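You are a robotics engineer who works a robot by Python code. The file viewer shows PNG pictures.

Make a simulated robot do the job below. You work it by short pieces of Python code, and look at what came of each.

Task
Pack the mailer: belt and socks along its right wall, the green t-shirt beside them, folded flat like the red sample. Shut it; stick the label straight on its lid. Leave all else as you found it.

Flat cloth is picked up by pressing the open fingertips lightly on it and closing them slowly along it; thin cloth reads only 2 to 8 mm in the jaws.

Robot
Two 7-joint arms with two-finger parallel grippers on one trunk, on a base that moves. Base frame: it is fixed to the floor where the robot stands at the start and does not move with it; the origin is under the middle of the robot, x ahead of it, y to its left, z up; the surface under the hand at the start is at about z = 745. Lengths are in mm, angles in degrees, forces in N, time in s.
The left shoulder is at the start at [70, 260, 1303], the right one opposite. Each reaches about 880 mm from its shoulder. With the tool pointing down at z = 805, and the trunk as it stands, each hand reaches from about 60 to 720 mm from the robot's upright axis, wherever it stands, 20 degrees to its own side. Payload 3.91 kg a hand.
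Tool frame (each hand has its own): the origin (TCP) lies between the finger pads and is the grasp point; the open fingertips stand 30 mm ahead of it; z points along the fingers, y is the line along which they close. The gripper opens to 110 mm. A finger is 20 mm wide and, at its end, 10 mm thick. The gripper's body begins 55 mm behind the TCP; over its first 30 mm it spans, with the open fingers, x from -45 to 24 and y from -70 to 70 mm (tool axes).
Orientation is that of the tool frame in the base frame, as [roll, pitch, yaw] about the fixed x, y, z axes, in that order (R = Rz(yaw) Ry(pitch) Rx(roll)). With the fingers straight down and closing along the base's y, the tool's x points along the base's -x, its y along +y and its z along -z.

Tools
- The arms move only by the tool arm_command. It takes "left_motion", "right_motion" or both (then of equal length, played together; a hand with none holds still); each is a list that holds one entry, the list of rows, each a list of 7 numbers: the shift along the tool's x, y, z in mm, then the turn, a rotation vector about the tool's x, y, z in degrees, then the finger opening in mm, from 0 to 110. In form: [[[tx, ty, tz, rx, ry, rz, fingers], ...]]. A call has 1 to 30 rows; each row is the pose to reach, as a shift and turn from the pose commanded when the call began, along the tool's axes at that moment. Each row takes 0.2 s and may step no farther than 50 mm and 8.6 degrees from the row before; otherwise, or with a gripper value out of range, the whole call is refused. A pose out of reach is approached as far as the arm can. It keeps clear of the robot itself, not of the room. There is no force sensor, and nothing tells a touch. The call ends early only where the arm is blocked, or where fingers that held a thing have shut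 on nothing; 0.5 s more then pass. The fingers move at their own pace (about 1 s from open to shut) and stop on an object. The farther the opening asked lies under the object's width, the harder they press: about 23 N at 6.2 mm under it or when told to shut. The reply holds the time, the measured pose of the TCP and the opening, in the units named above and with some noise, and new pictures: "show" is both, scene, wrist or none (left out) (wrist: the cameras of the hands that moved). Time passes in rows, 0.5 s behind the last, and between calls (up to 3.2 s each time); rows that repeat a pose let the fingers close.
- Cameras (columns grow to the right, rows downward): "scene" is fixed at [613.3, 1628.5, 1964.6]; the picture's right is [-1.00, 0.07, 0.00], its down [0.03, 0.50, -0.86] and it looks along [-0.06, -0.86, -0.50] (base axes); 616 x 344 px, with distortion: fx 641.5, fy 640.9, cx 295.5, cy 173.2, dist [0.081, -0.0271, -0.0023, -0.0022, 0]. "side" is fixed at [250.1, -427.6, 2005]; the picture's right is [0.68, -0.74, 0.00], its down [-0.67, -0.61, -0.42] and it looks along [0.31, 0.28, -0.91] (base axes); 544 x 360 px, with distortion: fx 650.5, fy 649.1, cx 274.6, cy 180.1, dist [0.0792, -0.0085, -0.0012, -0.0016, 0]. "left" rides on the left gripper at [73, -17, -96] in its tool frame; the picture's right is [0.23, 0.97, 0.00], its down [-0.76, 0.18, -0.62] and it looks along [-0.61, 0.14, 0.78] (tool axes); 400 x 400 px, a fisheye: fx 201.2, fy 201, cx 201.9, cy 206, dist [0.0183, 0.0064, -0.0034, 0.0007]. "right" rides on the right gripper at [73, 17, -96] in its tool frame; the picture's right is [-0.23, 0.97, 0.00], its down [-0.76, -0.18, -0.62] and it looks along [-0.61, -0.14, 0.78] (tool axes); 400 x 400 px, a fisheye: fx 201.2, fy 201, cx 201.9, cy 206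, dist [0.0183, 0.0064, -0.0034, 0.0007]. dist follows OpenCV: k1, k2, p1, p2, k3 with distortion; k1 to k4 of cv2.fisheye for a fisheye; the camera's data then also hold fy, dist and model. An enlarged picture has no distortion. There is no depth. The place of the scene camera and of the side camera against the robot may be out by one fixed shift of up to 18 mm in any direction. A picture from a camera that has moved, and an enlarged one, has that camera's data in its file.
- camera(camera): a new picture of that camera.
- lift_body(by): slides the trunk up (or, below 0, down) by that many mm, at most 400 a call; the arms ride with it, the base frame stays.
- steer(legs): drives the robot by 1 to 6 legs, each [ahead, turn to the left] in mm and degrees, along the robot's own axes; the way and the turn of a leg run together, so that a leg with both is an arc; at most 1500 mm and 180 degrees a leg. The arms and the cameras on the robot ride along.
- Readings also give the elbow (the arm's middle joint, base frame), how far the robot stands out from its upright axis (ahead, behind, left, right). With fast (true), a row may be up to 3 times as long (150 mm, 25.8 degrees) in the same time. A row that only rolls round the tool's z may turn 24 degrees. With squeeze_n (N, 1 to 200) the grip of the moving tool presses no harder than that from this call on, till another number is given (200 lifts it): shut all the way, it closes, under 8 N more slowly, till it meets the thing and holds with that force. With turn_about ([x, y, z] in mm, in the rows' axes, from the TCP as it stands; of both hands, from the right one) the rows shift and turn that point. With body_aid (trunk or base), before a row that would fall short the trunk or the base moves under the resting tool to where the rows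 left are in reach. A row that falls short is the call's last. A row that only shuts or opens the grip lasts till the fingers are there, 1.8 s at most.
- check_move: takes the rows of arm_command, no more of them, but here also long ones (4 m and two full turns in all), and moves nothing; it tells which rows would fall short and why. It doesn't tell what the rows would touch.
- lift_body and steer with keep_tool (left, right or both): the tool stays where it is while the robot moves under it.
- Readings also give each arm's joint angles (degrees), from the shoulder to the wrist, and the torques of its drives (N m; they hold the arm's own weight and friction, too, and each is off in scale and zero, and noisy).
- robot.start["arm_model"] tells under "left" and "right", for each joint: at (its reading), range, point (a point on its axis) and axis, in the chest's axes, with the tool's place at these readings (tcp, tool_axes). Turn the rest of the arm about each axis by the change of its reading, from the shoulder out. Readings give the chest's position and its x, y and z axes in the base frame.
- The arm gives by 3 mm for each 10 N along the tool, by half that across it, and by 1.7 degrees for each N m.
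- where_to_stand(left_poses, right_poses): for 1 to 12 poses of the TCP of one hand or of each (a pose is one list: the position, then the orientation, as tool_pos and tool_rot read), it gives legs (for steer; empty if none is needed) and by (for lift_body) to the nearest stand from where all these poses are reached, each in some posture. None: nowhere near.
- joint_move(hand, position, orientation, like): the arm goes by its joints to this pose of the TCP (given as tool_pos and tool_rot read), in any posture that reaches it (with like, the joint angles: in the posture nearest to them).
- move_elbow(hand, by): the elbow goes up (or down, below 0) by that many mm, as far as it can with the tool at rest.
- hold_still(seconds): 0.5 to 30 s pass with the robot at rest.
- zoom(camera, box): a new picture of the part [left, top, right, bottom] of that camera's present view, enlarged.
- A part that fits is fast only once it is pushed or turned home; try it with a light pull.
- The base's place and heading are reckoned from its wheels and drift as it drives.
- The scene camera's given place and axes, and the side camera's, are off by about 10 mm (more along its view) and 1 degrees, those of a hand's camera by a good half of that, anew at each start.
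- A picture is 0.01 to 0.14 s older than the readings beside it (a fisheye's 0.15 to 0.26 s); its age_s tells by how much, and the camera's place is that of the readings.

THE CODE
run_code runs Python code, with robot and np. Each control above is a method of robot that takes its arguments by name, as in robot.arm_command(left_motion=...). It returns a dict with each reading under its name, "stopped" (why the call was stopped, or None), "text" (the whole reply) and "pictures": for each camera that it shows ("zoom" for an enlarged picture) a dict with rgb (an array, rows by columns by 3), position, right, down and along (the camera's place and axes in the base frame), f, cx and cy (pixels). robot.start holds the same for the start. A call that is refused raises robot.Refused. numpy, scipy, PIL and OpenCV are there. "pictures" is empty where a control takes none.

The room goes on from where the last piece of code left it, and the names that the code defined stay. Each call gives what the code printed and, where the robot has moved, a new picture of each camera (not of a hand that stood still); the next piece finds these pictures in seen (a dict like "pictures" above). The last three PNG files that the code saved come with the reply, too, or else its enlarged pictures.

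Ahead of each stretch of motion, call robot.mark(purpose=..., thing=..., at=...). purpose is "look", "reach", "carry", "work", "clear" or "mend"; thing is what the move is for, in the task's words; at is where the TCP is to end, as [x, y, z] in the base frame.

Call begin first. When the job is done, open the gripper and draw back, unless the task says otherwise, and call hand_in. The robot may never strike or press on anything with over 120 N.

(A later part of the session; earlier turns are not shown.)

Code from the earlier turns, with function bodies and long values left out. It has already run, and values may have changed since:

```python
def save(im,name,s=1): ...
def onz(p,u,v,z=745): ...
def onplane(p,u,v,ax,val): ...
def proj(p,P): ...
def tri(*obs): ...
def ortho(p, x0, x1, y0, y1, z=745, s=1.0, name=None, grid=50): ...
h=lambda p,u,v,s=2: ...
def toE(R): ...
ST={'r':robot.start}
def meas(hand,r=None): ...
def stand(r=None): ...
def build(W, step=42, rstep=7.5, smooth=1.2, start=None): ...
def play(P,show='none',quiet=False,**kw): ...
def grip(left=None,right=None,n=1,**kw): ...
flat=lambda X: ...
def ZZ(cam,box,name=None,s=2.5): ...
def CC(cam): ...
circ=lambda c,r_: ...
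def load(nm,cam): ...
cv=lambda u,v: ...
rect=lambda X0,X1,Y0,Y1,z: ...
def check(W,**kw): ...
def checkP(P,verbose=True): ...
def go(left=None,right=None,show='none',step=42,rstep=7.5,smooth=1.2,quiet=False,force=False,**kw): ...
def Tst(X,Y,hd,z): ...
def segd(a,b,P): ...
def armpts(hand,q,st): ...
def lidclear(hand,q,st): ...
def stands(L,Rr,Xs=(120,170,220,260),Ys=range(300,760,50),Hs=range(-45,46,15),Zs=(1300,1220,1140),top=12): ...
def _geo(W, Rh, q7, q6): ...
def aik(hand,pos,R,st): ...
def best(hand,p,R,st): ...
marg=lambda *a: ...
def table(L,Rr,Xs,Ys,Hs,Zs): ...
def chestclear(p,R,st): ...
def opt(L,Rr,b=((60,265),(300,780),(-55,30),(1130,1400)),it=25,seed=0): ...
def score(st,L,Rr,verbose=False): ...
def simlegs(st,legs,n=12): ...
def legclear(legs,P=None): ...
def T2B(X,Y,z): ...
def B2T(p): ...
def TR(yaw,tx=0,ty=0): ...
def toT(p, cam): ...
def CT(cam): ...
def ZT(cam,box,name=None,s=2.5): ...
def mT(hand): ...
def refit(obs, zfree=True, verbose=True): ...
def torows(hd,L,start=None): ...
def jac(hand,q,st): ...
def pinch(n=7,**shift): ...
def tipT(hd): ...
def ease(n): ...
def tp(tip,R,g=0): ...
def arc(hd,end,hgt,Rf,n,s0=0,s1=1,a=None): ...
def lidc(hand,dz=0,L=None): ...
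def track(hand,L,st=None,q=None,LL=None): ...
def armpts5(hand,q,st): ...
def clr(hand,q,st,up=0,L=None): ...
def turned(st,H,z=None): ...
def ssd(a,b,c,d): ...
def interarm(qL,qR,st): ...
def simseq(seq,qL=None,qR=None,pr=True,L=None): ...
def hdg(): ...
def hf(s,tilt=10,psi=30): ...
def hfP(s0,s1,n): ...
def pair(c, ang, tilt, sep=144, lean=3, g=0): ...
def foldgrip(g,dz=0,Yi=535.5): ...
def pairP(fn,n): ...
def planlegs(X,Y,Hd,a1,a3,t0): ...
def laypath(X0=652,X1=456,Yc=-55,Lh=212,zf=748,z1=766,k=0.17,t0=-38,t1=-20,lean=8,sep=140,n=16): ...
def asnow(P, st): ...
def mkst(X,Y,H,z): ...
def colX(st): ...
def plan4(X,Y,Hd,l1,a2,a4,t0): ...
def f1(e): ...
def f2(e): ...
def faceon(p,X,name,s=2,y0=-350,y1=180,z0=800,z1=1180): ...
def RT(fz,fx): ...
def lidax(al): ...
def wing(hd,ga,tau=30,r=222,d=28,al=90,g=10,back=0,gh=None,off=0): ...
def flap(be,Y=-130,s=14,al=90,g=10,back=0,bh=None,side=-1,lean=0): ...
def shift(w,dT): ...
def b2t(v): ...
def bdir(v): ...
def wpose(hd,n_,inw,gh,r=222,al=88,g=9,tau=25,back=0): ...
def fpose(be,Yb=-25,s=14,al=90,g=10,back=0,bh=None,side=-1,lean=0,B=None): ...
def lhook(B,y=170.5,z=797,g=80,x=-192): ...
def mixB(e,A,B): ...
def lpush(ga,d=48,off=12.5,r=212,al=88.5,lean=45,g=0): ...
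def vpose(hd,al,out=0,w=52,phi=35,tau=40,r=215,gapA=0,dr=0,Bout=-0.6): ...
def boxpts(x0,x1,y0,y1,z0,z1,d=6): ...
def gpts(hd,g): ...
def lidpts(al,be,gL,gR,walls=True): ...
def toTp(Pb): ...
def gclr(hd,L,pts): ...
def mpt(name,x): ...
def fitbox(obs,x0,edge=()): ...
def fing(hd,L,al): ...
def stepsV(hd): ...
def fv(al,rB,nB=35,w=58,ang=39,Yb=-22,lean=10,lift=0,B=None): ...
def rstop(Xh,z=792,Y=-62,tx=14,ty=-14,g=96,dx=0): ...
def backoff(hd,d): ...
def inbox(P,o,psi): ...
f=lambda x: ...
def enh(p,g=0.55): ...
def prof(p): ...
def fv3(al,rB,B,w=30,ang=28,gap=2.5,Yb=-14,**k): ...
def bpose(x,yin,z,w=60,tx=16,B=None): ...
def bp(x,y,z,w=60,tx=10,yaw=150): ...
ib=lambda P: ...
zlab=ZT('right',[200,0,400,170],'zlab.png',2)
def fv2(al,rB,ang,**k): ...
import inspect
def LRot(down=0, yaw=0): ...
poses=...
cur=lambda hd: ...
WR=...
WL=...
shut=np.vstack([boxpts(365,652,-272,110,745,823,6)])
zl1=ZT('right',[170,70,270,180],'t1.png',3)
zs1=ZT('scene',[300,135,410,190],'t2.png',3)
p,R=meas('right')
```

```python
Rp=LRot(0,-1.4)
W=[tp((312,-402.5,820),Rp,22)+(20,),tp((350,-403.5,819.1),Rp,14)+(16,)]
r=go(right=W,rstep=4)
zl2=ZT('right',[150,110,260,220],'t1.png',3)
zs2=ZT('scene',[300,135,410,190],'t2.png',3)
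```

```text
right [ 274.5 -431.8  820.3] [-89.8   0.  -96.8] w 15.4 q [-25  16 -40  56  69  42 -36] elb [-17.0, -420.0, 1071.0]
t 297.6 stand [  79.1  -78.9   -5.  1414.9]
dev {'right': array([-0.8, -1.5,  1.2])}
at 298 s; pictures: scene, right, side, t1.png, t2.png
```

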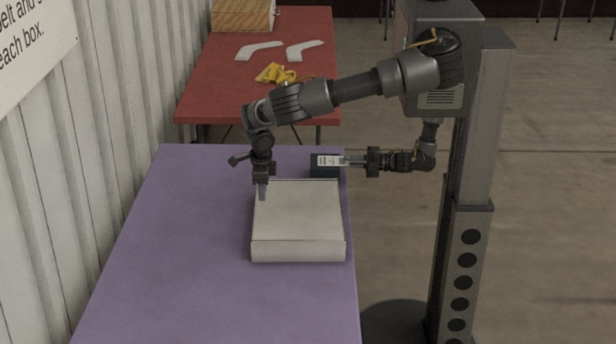

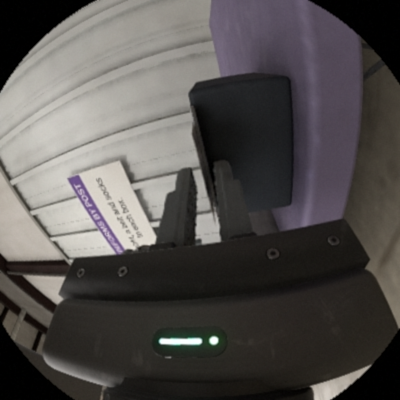

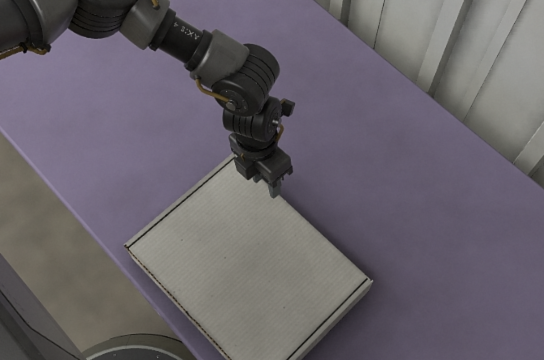

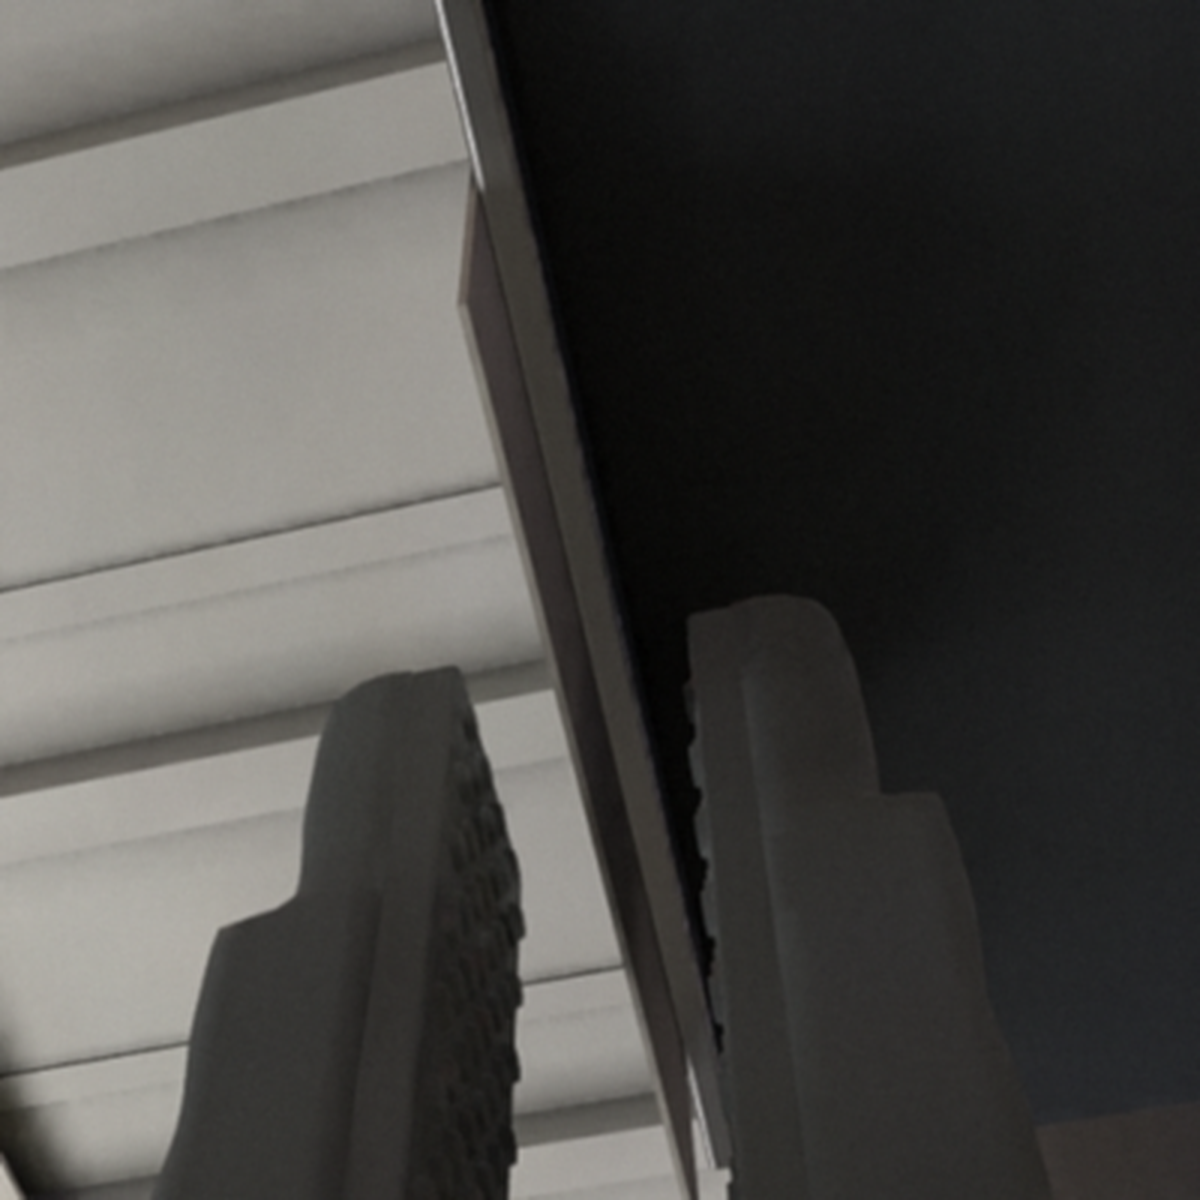

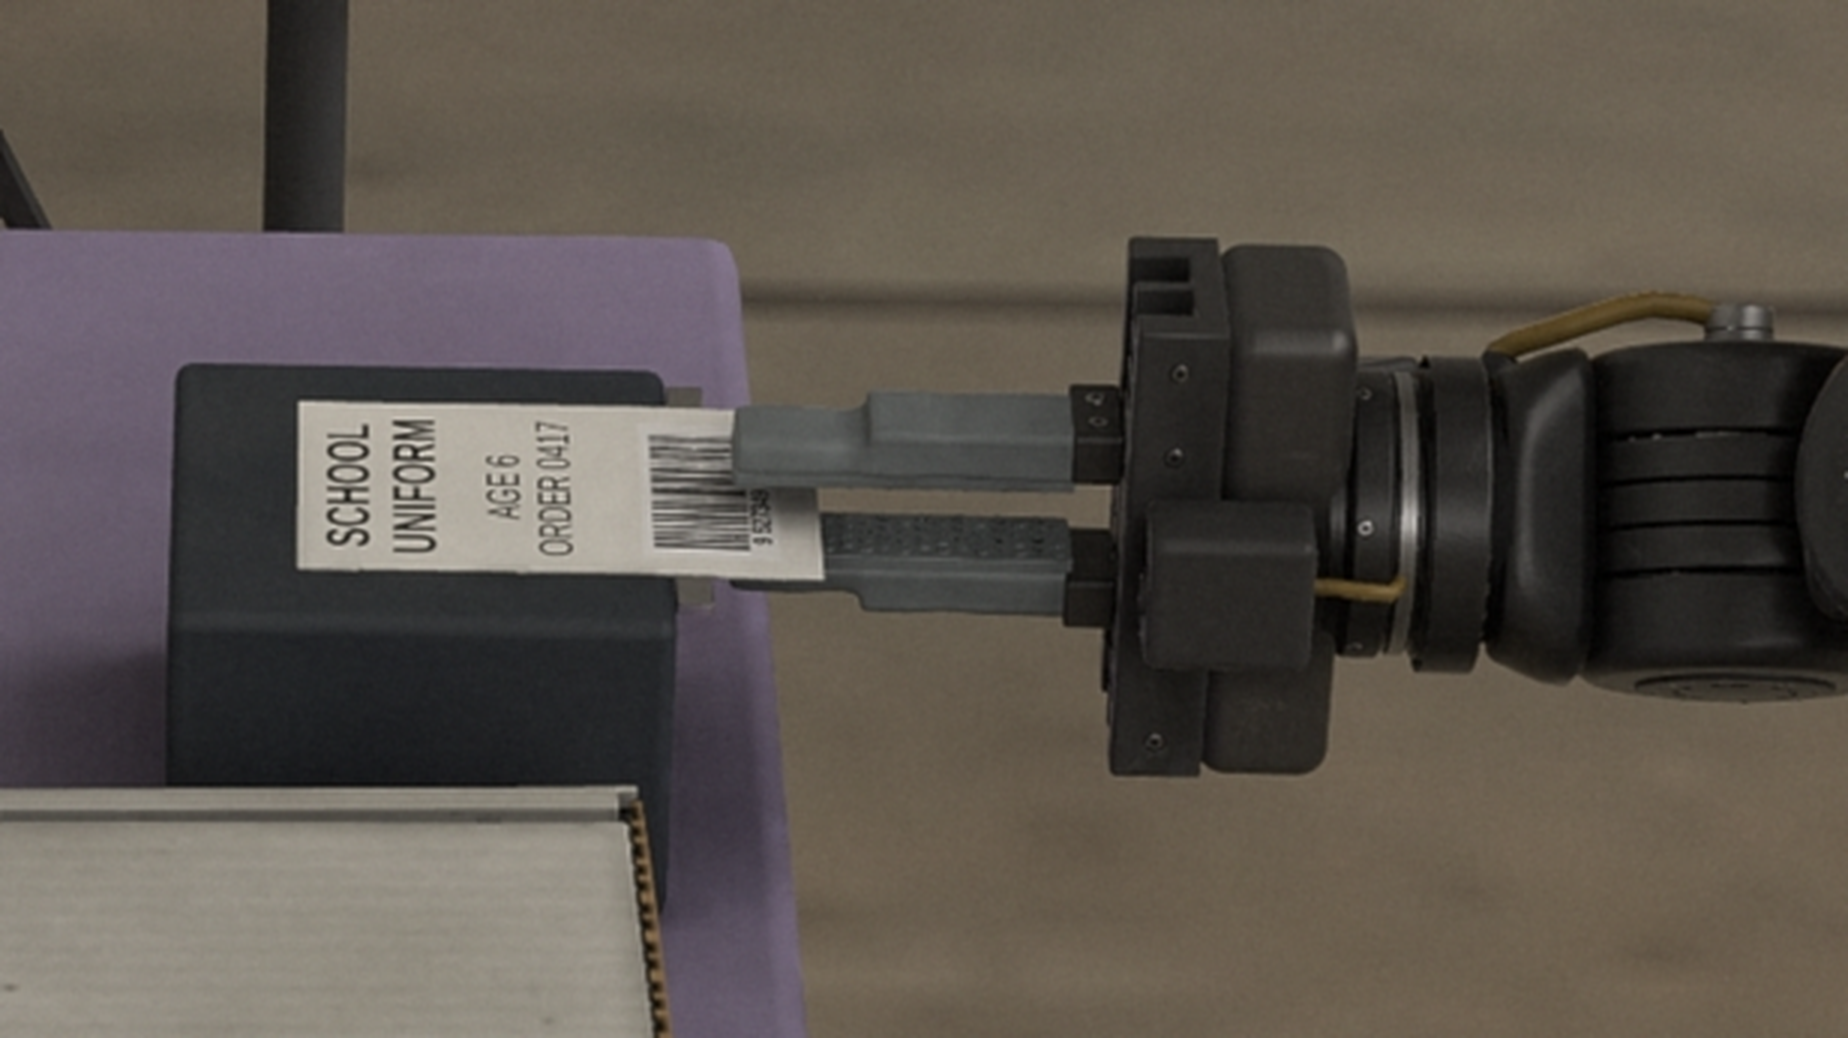

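```python
r=grip(right=0)
robot.mark(purpose='carry',thing='label',at=[float(x) for x in poses['pl12'][0]])
r=go(right=[tp((343,-403.5,824),Rp,0)+(5,),tp((330,-403,842),Rp,0)+(10,)],smooth=0.8)
zs3=ZT('scene',[300,135,410,190],'t2.png',3)
zl3=ZT('right',[150,70,280,220],'t1.png',3)
```

```text
right [ 274.6 -432.   820.8] [-89.7   0.1 -96.8] w 0.2 q [-25  16 -40  56  69  42 -36] elb [-16.0, -420.0, 1071.0]
t 298.1 stand [  78.8  -78.8   -5.  1414.9]
dev {'right': array([-0.7, -1.7,  1.7])}
right [ 253.7 -429.1  842.9] [-89.9   0.  -96.8] w 0.2 q [-30  20 -43  65  70  39 -40] elb [-42.0, -440.0, 1088.0]
t 299.5 stand [  78.8  -79.    -5.  1414.9]
dev {'right': array([-1.7, -1.2,  0.9])}
at 300 s; pictures: scene, right, side, t2.png, t1.png
```

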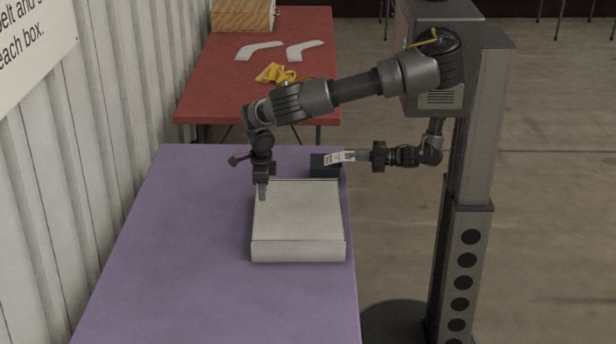

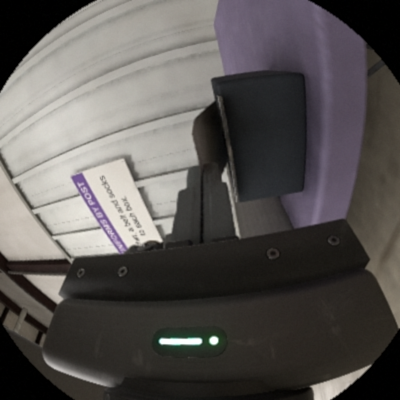

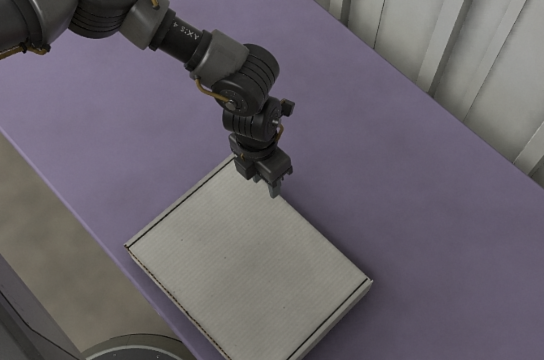

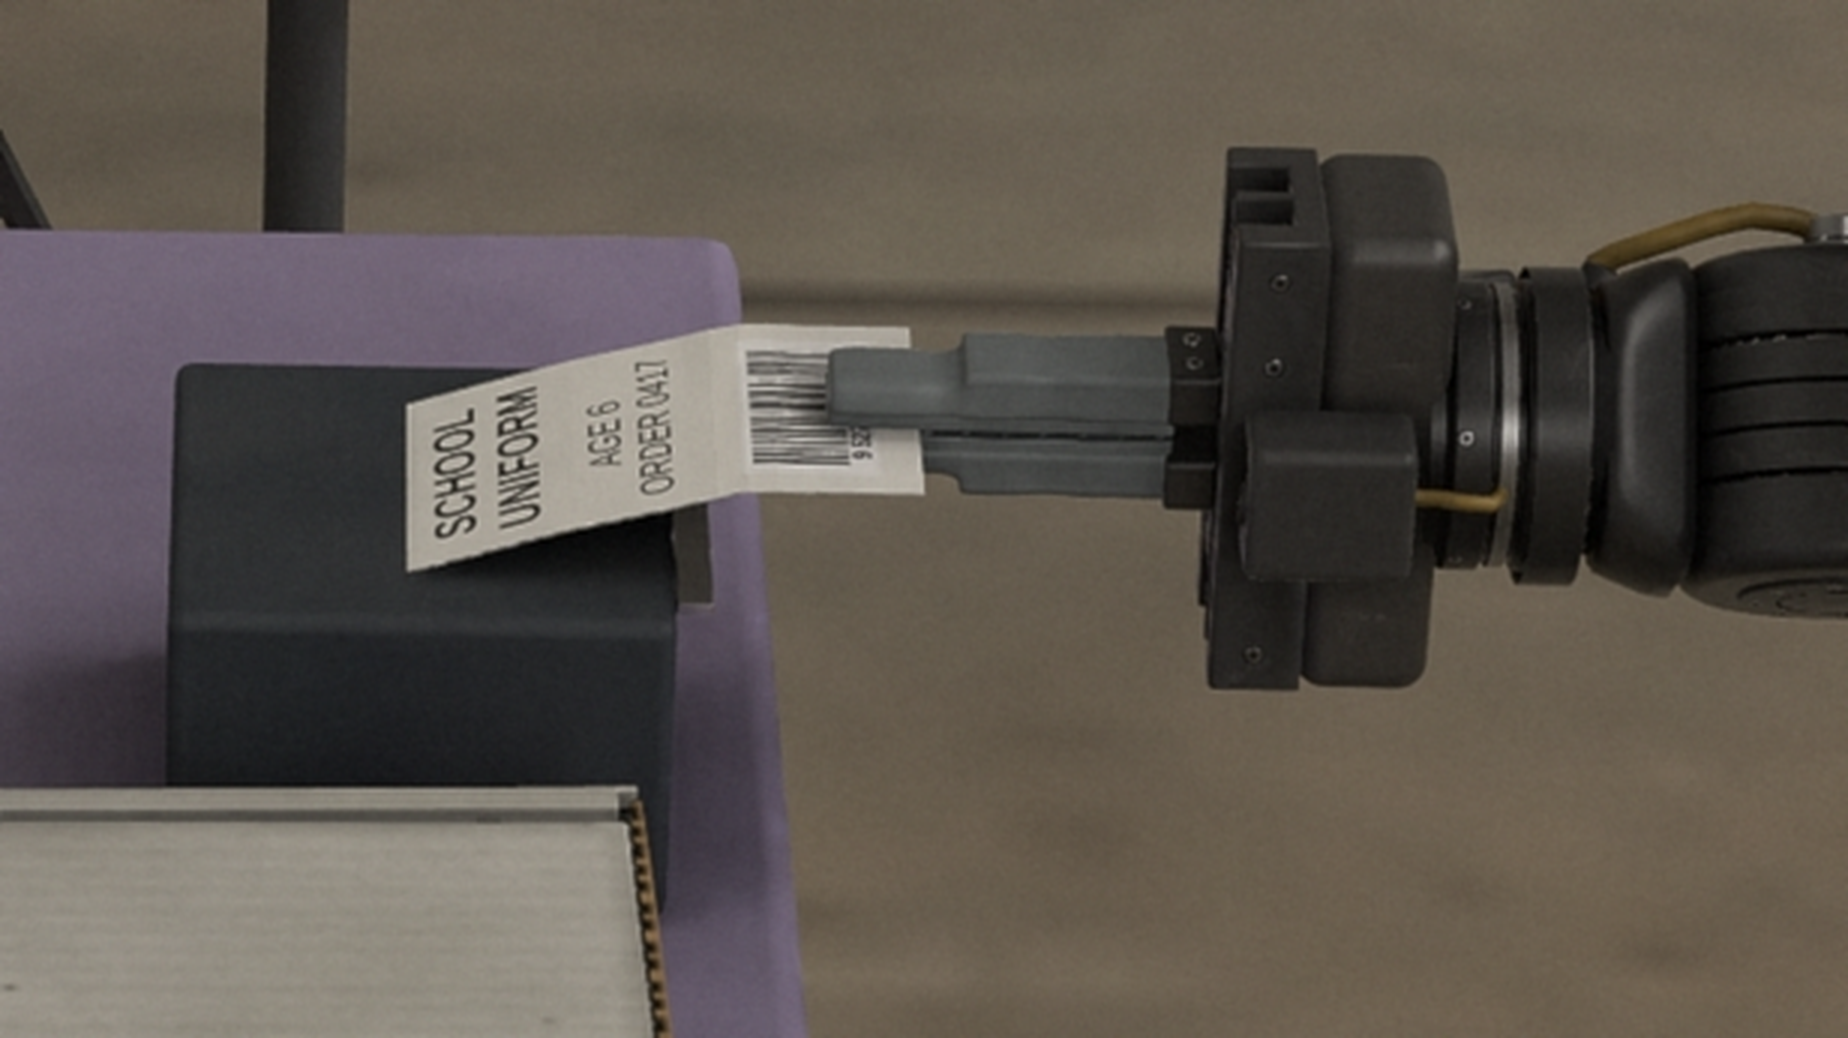

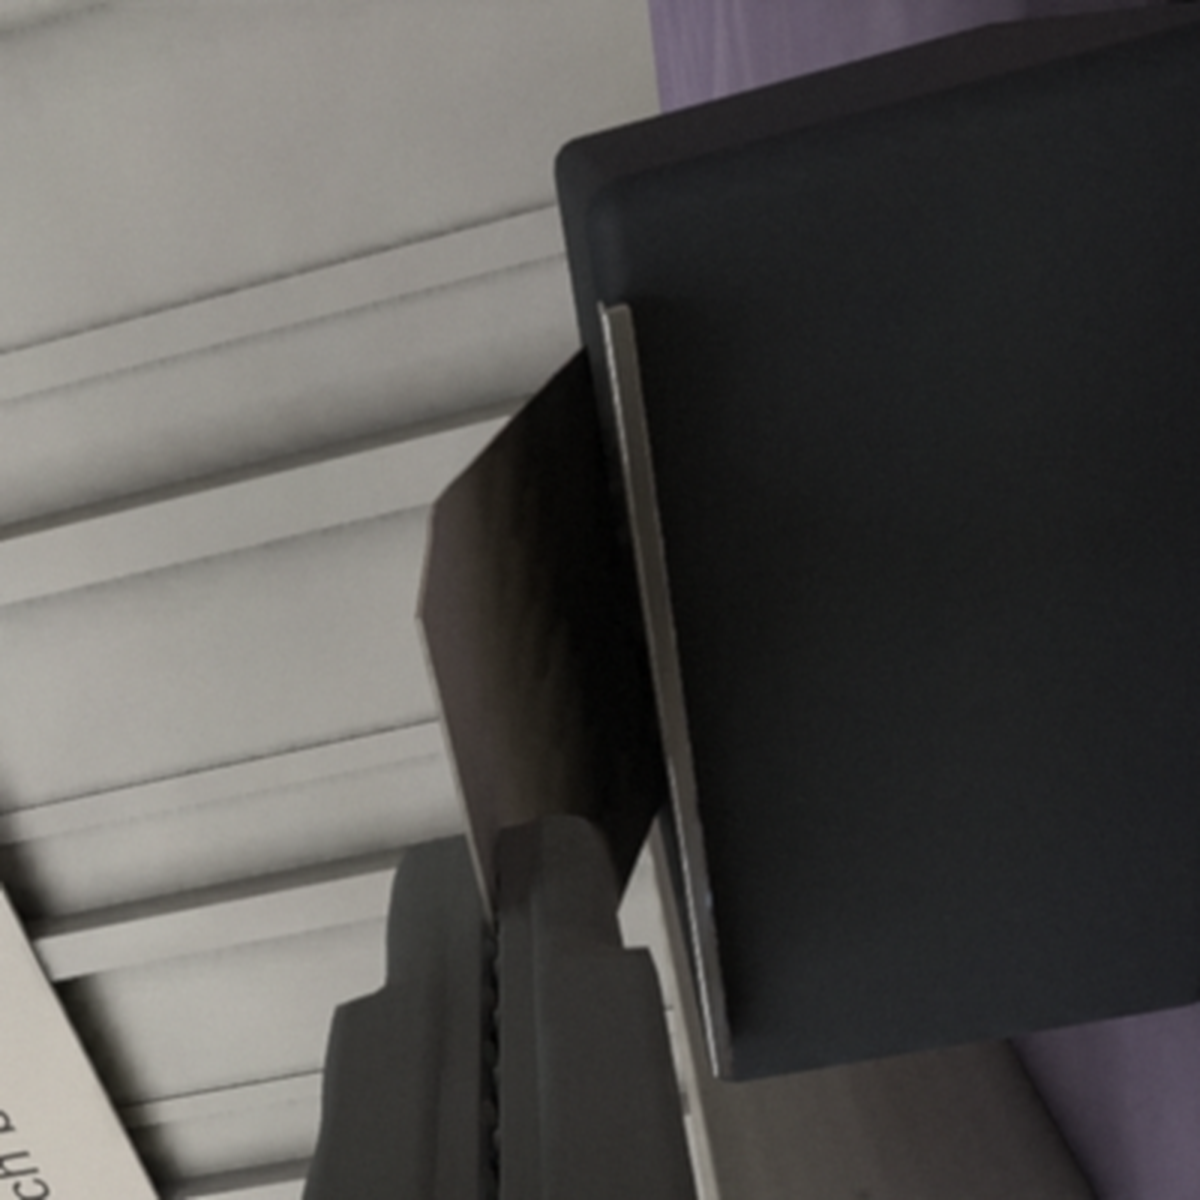

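```python
W=[tp((326,-402,885),LRot(0,-1.4),0)+(22,),tp((335,-380,915),LRot(0,-1.2),0)+(28,),tp((400,-220,922),LRot(4,0.5),0)+(36,),tp((462,-84,912),LRot(8,1.6),0)+(32,)]
P=build({'right':W},rstep=4,smooth=1.6)
tr=track('right',P['right']);ql=np.array(ST['r']['left_joint angles'])
print([interarm(ql,q,stand()) for q,e in tr]);print(np.round(tr[-1][0]))
print(gclr('right',P['right'],shut)[-3:])
if checkP(P): r=play(P)
zs4=ZT('scene',[250,150,390,240],'t2.png',3)
zd4=ZT('side',[110,200,330,360],'t1.png',3)
```

```text
[520, 520, 520, 520, 506, 475, 444, 414, 385, 358, 333, 309, 286, 268, 262]
[-15.  -2. -61.  83.  60.  11. -86.]
[(77, 33), (75, 31), (75, 31)]
15 rows: every row is in reach
right [ 415.3 -125.   916.4] [-97.8  -0.3 -93.9] w 0.1 q [-15  -2 -61  83  60  11 -86] elb [44.0, -297.0, 1047.0]
t 303.0 stand [  78.9  -79.    -5.  1414.4]
dev {'right': array([-2.3, -0.4,  0.2])}
at 303 s; pictures: scene, right, side, t2.png, t1.png
```

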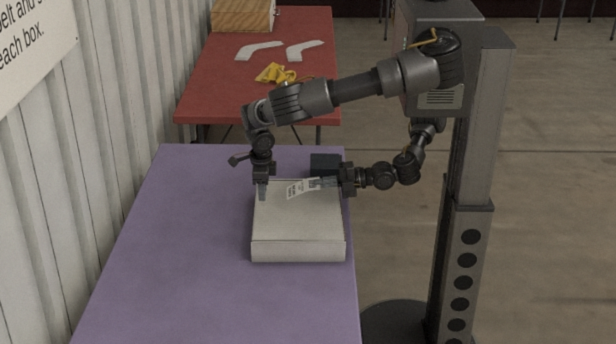

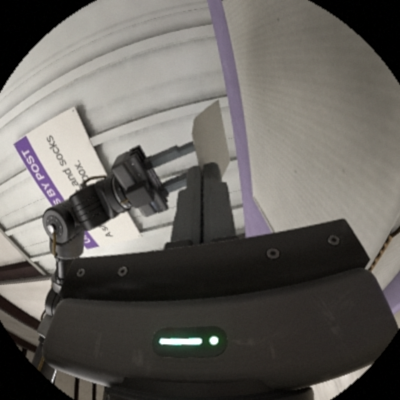

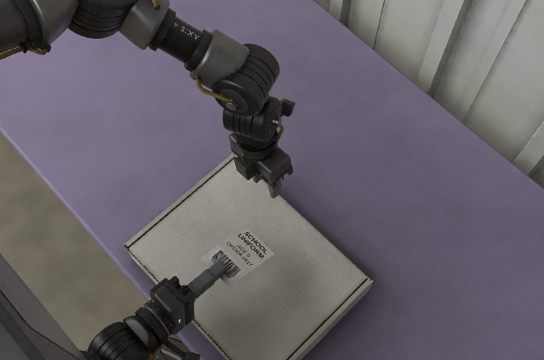

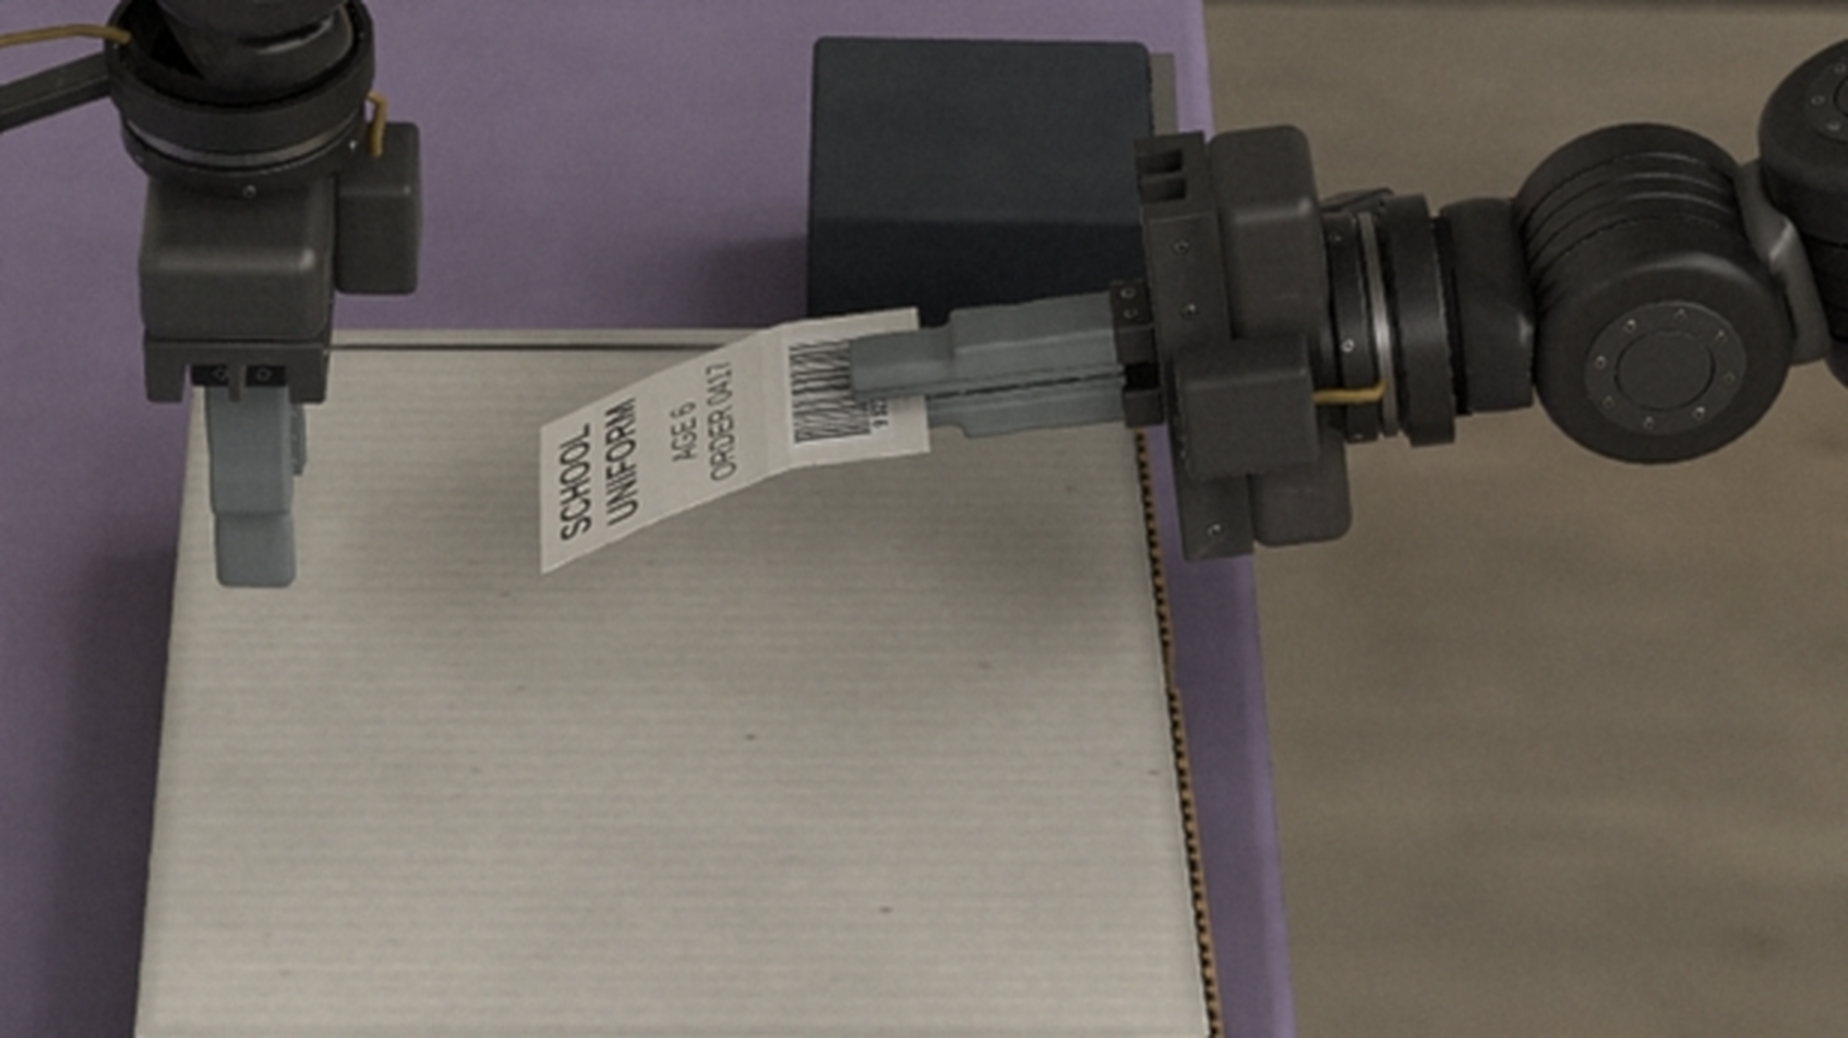

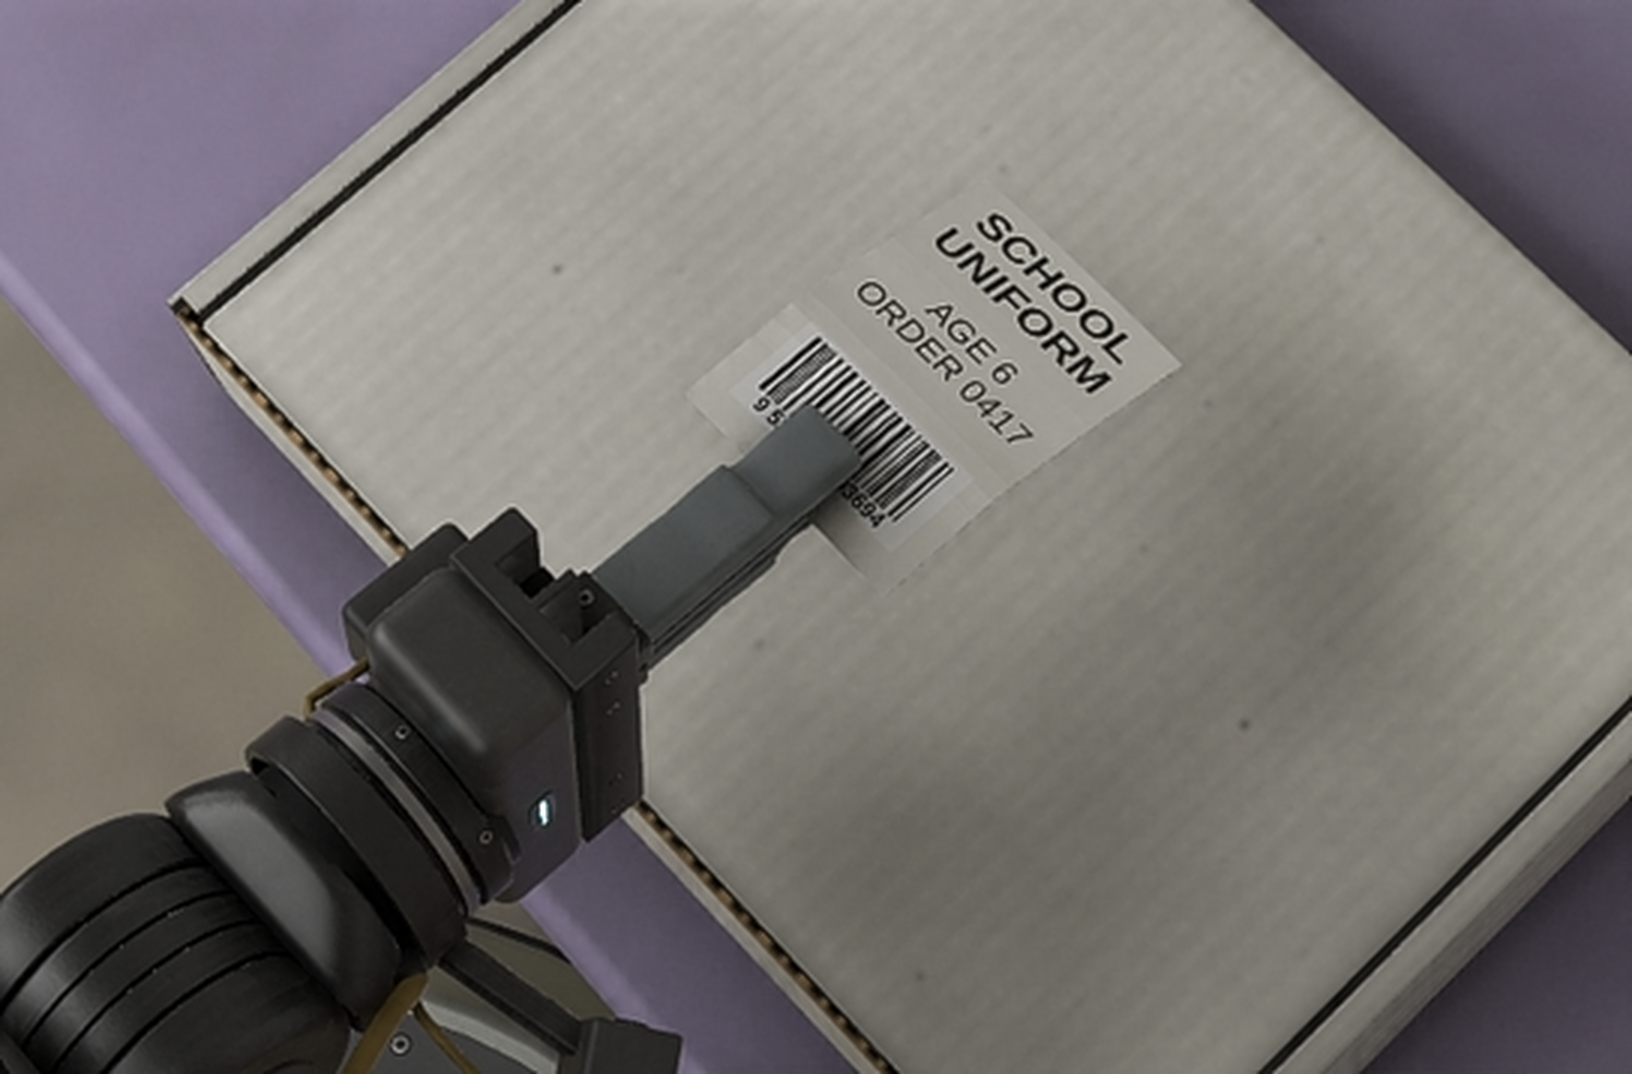

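```python
for nm,a,b in [('farR',(1183,363),(541,424)),('nearL',(688,392),(929,451)),('hingeL',(793,303),(790,468)),('hingeR',(990,498),(780,324)),('nearR',(884,594),(917,307))]:
    print(nm,tri(h(zd4,*a,3),h(zs4,*b,3)))
zd5=ZT('side',[100,130,400,360])
im=ortho(zd5,340,680,-300,140,822,3,'t1.png',0)
zd6=ZT('side',[190,215,290,295])
im=ortho(zd6,420,580,-160,0,890,6,None,0);save(enh(im) if True else im,'t2.png',1)
zs5=ZT('scene',[240,165,360,270])
im=ortho(zs5,340,680,-300,140,822,3,'t3.png',0)
```

```text
farR (array([ 546.1, -119.4,  877. ]), [0.1, 0.1])
nearL (array([438.1, -46.8, 913.3]), [0.2, 0.2])
hingeL (array([475.3, -45.2, 908.3]), [0.3, 0.3])
hingeR (array([ 478. , -120.5,  909.8]), [0.7, 0.7])
nearR (array([ 440. , -122.2,  914.8]), [0.2, 0.2])
Traceback (most recent call last):
  File "code191", line 6, in <module>
    im=ortho(zd6,420,580,-160,0,890,6,None,0);save(enh(im) if True else im,'t2.png',1)
                                                   ~~~^^^^
  File "code158", line 1, in enh
    def enh(p,g=0.55): return (255*(p['rgb']/255.)**g).astype(np.uint8)
                                    ~^^^^^^^
IndexError: only integers, slices (`:`), ellipsis (`...`), numpy.newaxis (`None`) and integer or boolean arrays are valid indices
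at 303 s; pictures: t1.png
```

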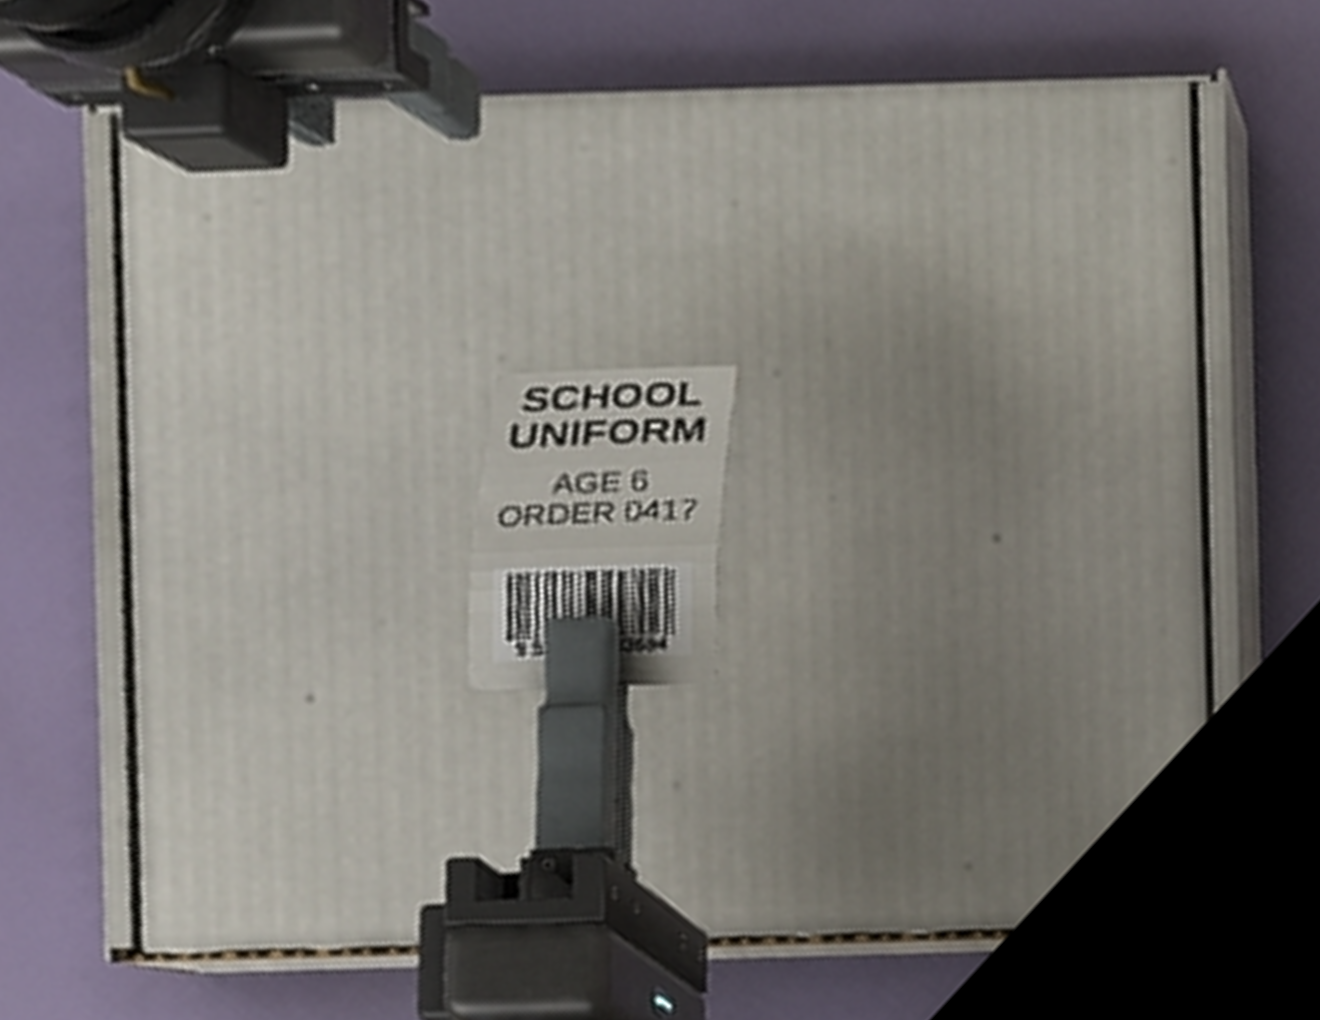

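```python
ZL=821.5
def lab(phi,th,dz=0,g=0,dx=0):
    hx=565-76*np.cos(np.radians(phi));hz=76*np.sin(np.radians(phi))
    X=hx-19*np.cos(np.radians(th))+4+dx;z=ZL+hz+19*np.sin(np.radians(th))+dz
    return tp((X,-83.6+(X-462)*0.026,z),LRot(th,1.6),g)
def lp(X,z,g=30,Y=None): return tp((X+1.5,(-82+(X-508)*0.026 if Y is None else Y)+1,z-0.7),TR(-178.5,0,0),g)
WR=[lab(34.5,17,dz=14)+(14,),lab(34.5,18)+(8,),lab(22,24)+(8,),lab(10.5,28)+(7,)]
WL=[tp((610,-35,905),TR(-180,0,-6),34),tp((592,-55,895),TR(-179.5,0,-3),32),lp(562,872,Y=-76),lp(548,842)]
P=build({'left':WL,'right':WR},rstep=4,smooth=1.0)
tr=track('right',P['right']);tl=track('left',P['left'])
print([interarm(a[0],b[0],stand()) for a,b in zip(tl,tr)],np.round(tr[-1][0]),np.round(tl[-1][0]))
print(gclr('right',P['right'],shut))
robot.mark(purpose='carry',thing='label',at=[float(x) for x in WR[-1][0]])
if checkP(P): r=play(P)
zs4=ZT('scene',[250,165,370,240],'t2.png',3)
zd4=ZT('side',[160,200,320,320],'t1.png',3)
zr4=ZT('right',[150,80,290,220],'t3.png',3)
```

```text
[256, 243, 230, 217, 205, 186, 169, 158, 153] [-13.  -4. -55.  83.  54. -11. -88.] [  68.   -8. -118.   64.  -59.   -9.  -14.]
[(71, 29), (62, 24), (54, 20), (46, 14), (38, 8), (30, 6), (23, 4), (15, 0), (12, 1)]
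9 rows: every row is in reach
left [ 533.2 -131.5  871.6] [179.9   0.   -4.4] w 30.6 q [  68   -8 -118   64  -59  -10  -15] elb [501.0, 66.0, 1261.0]
right [ 434.1 -126.   858.6] [-118.     0.   -93.5] w 0.2 q [-13  -3 -55  84  54 -11 -88] elb [61.0, -291.0, 1044.0]
t 305.2 stand [  79.1  -78.8   -5.  1414.5]
dev {'left': array([-1.5, -0.5,  0.3]), 'right': array([-2.2, -0.5,  0.2])}
at 305 s; pictures: scene, right, left, side, t2.png, t1.png, t3.png
```

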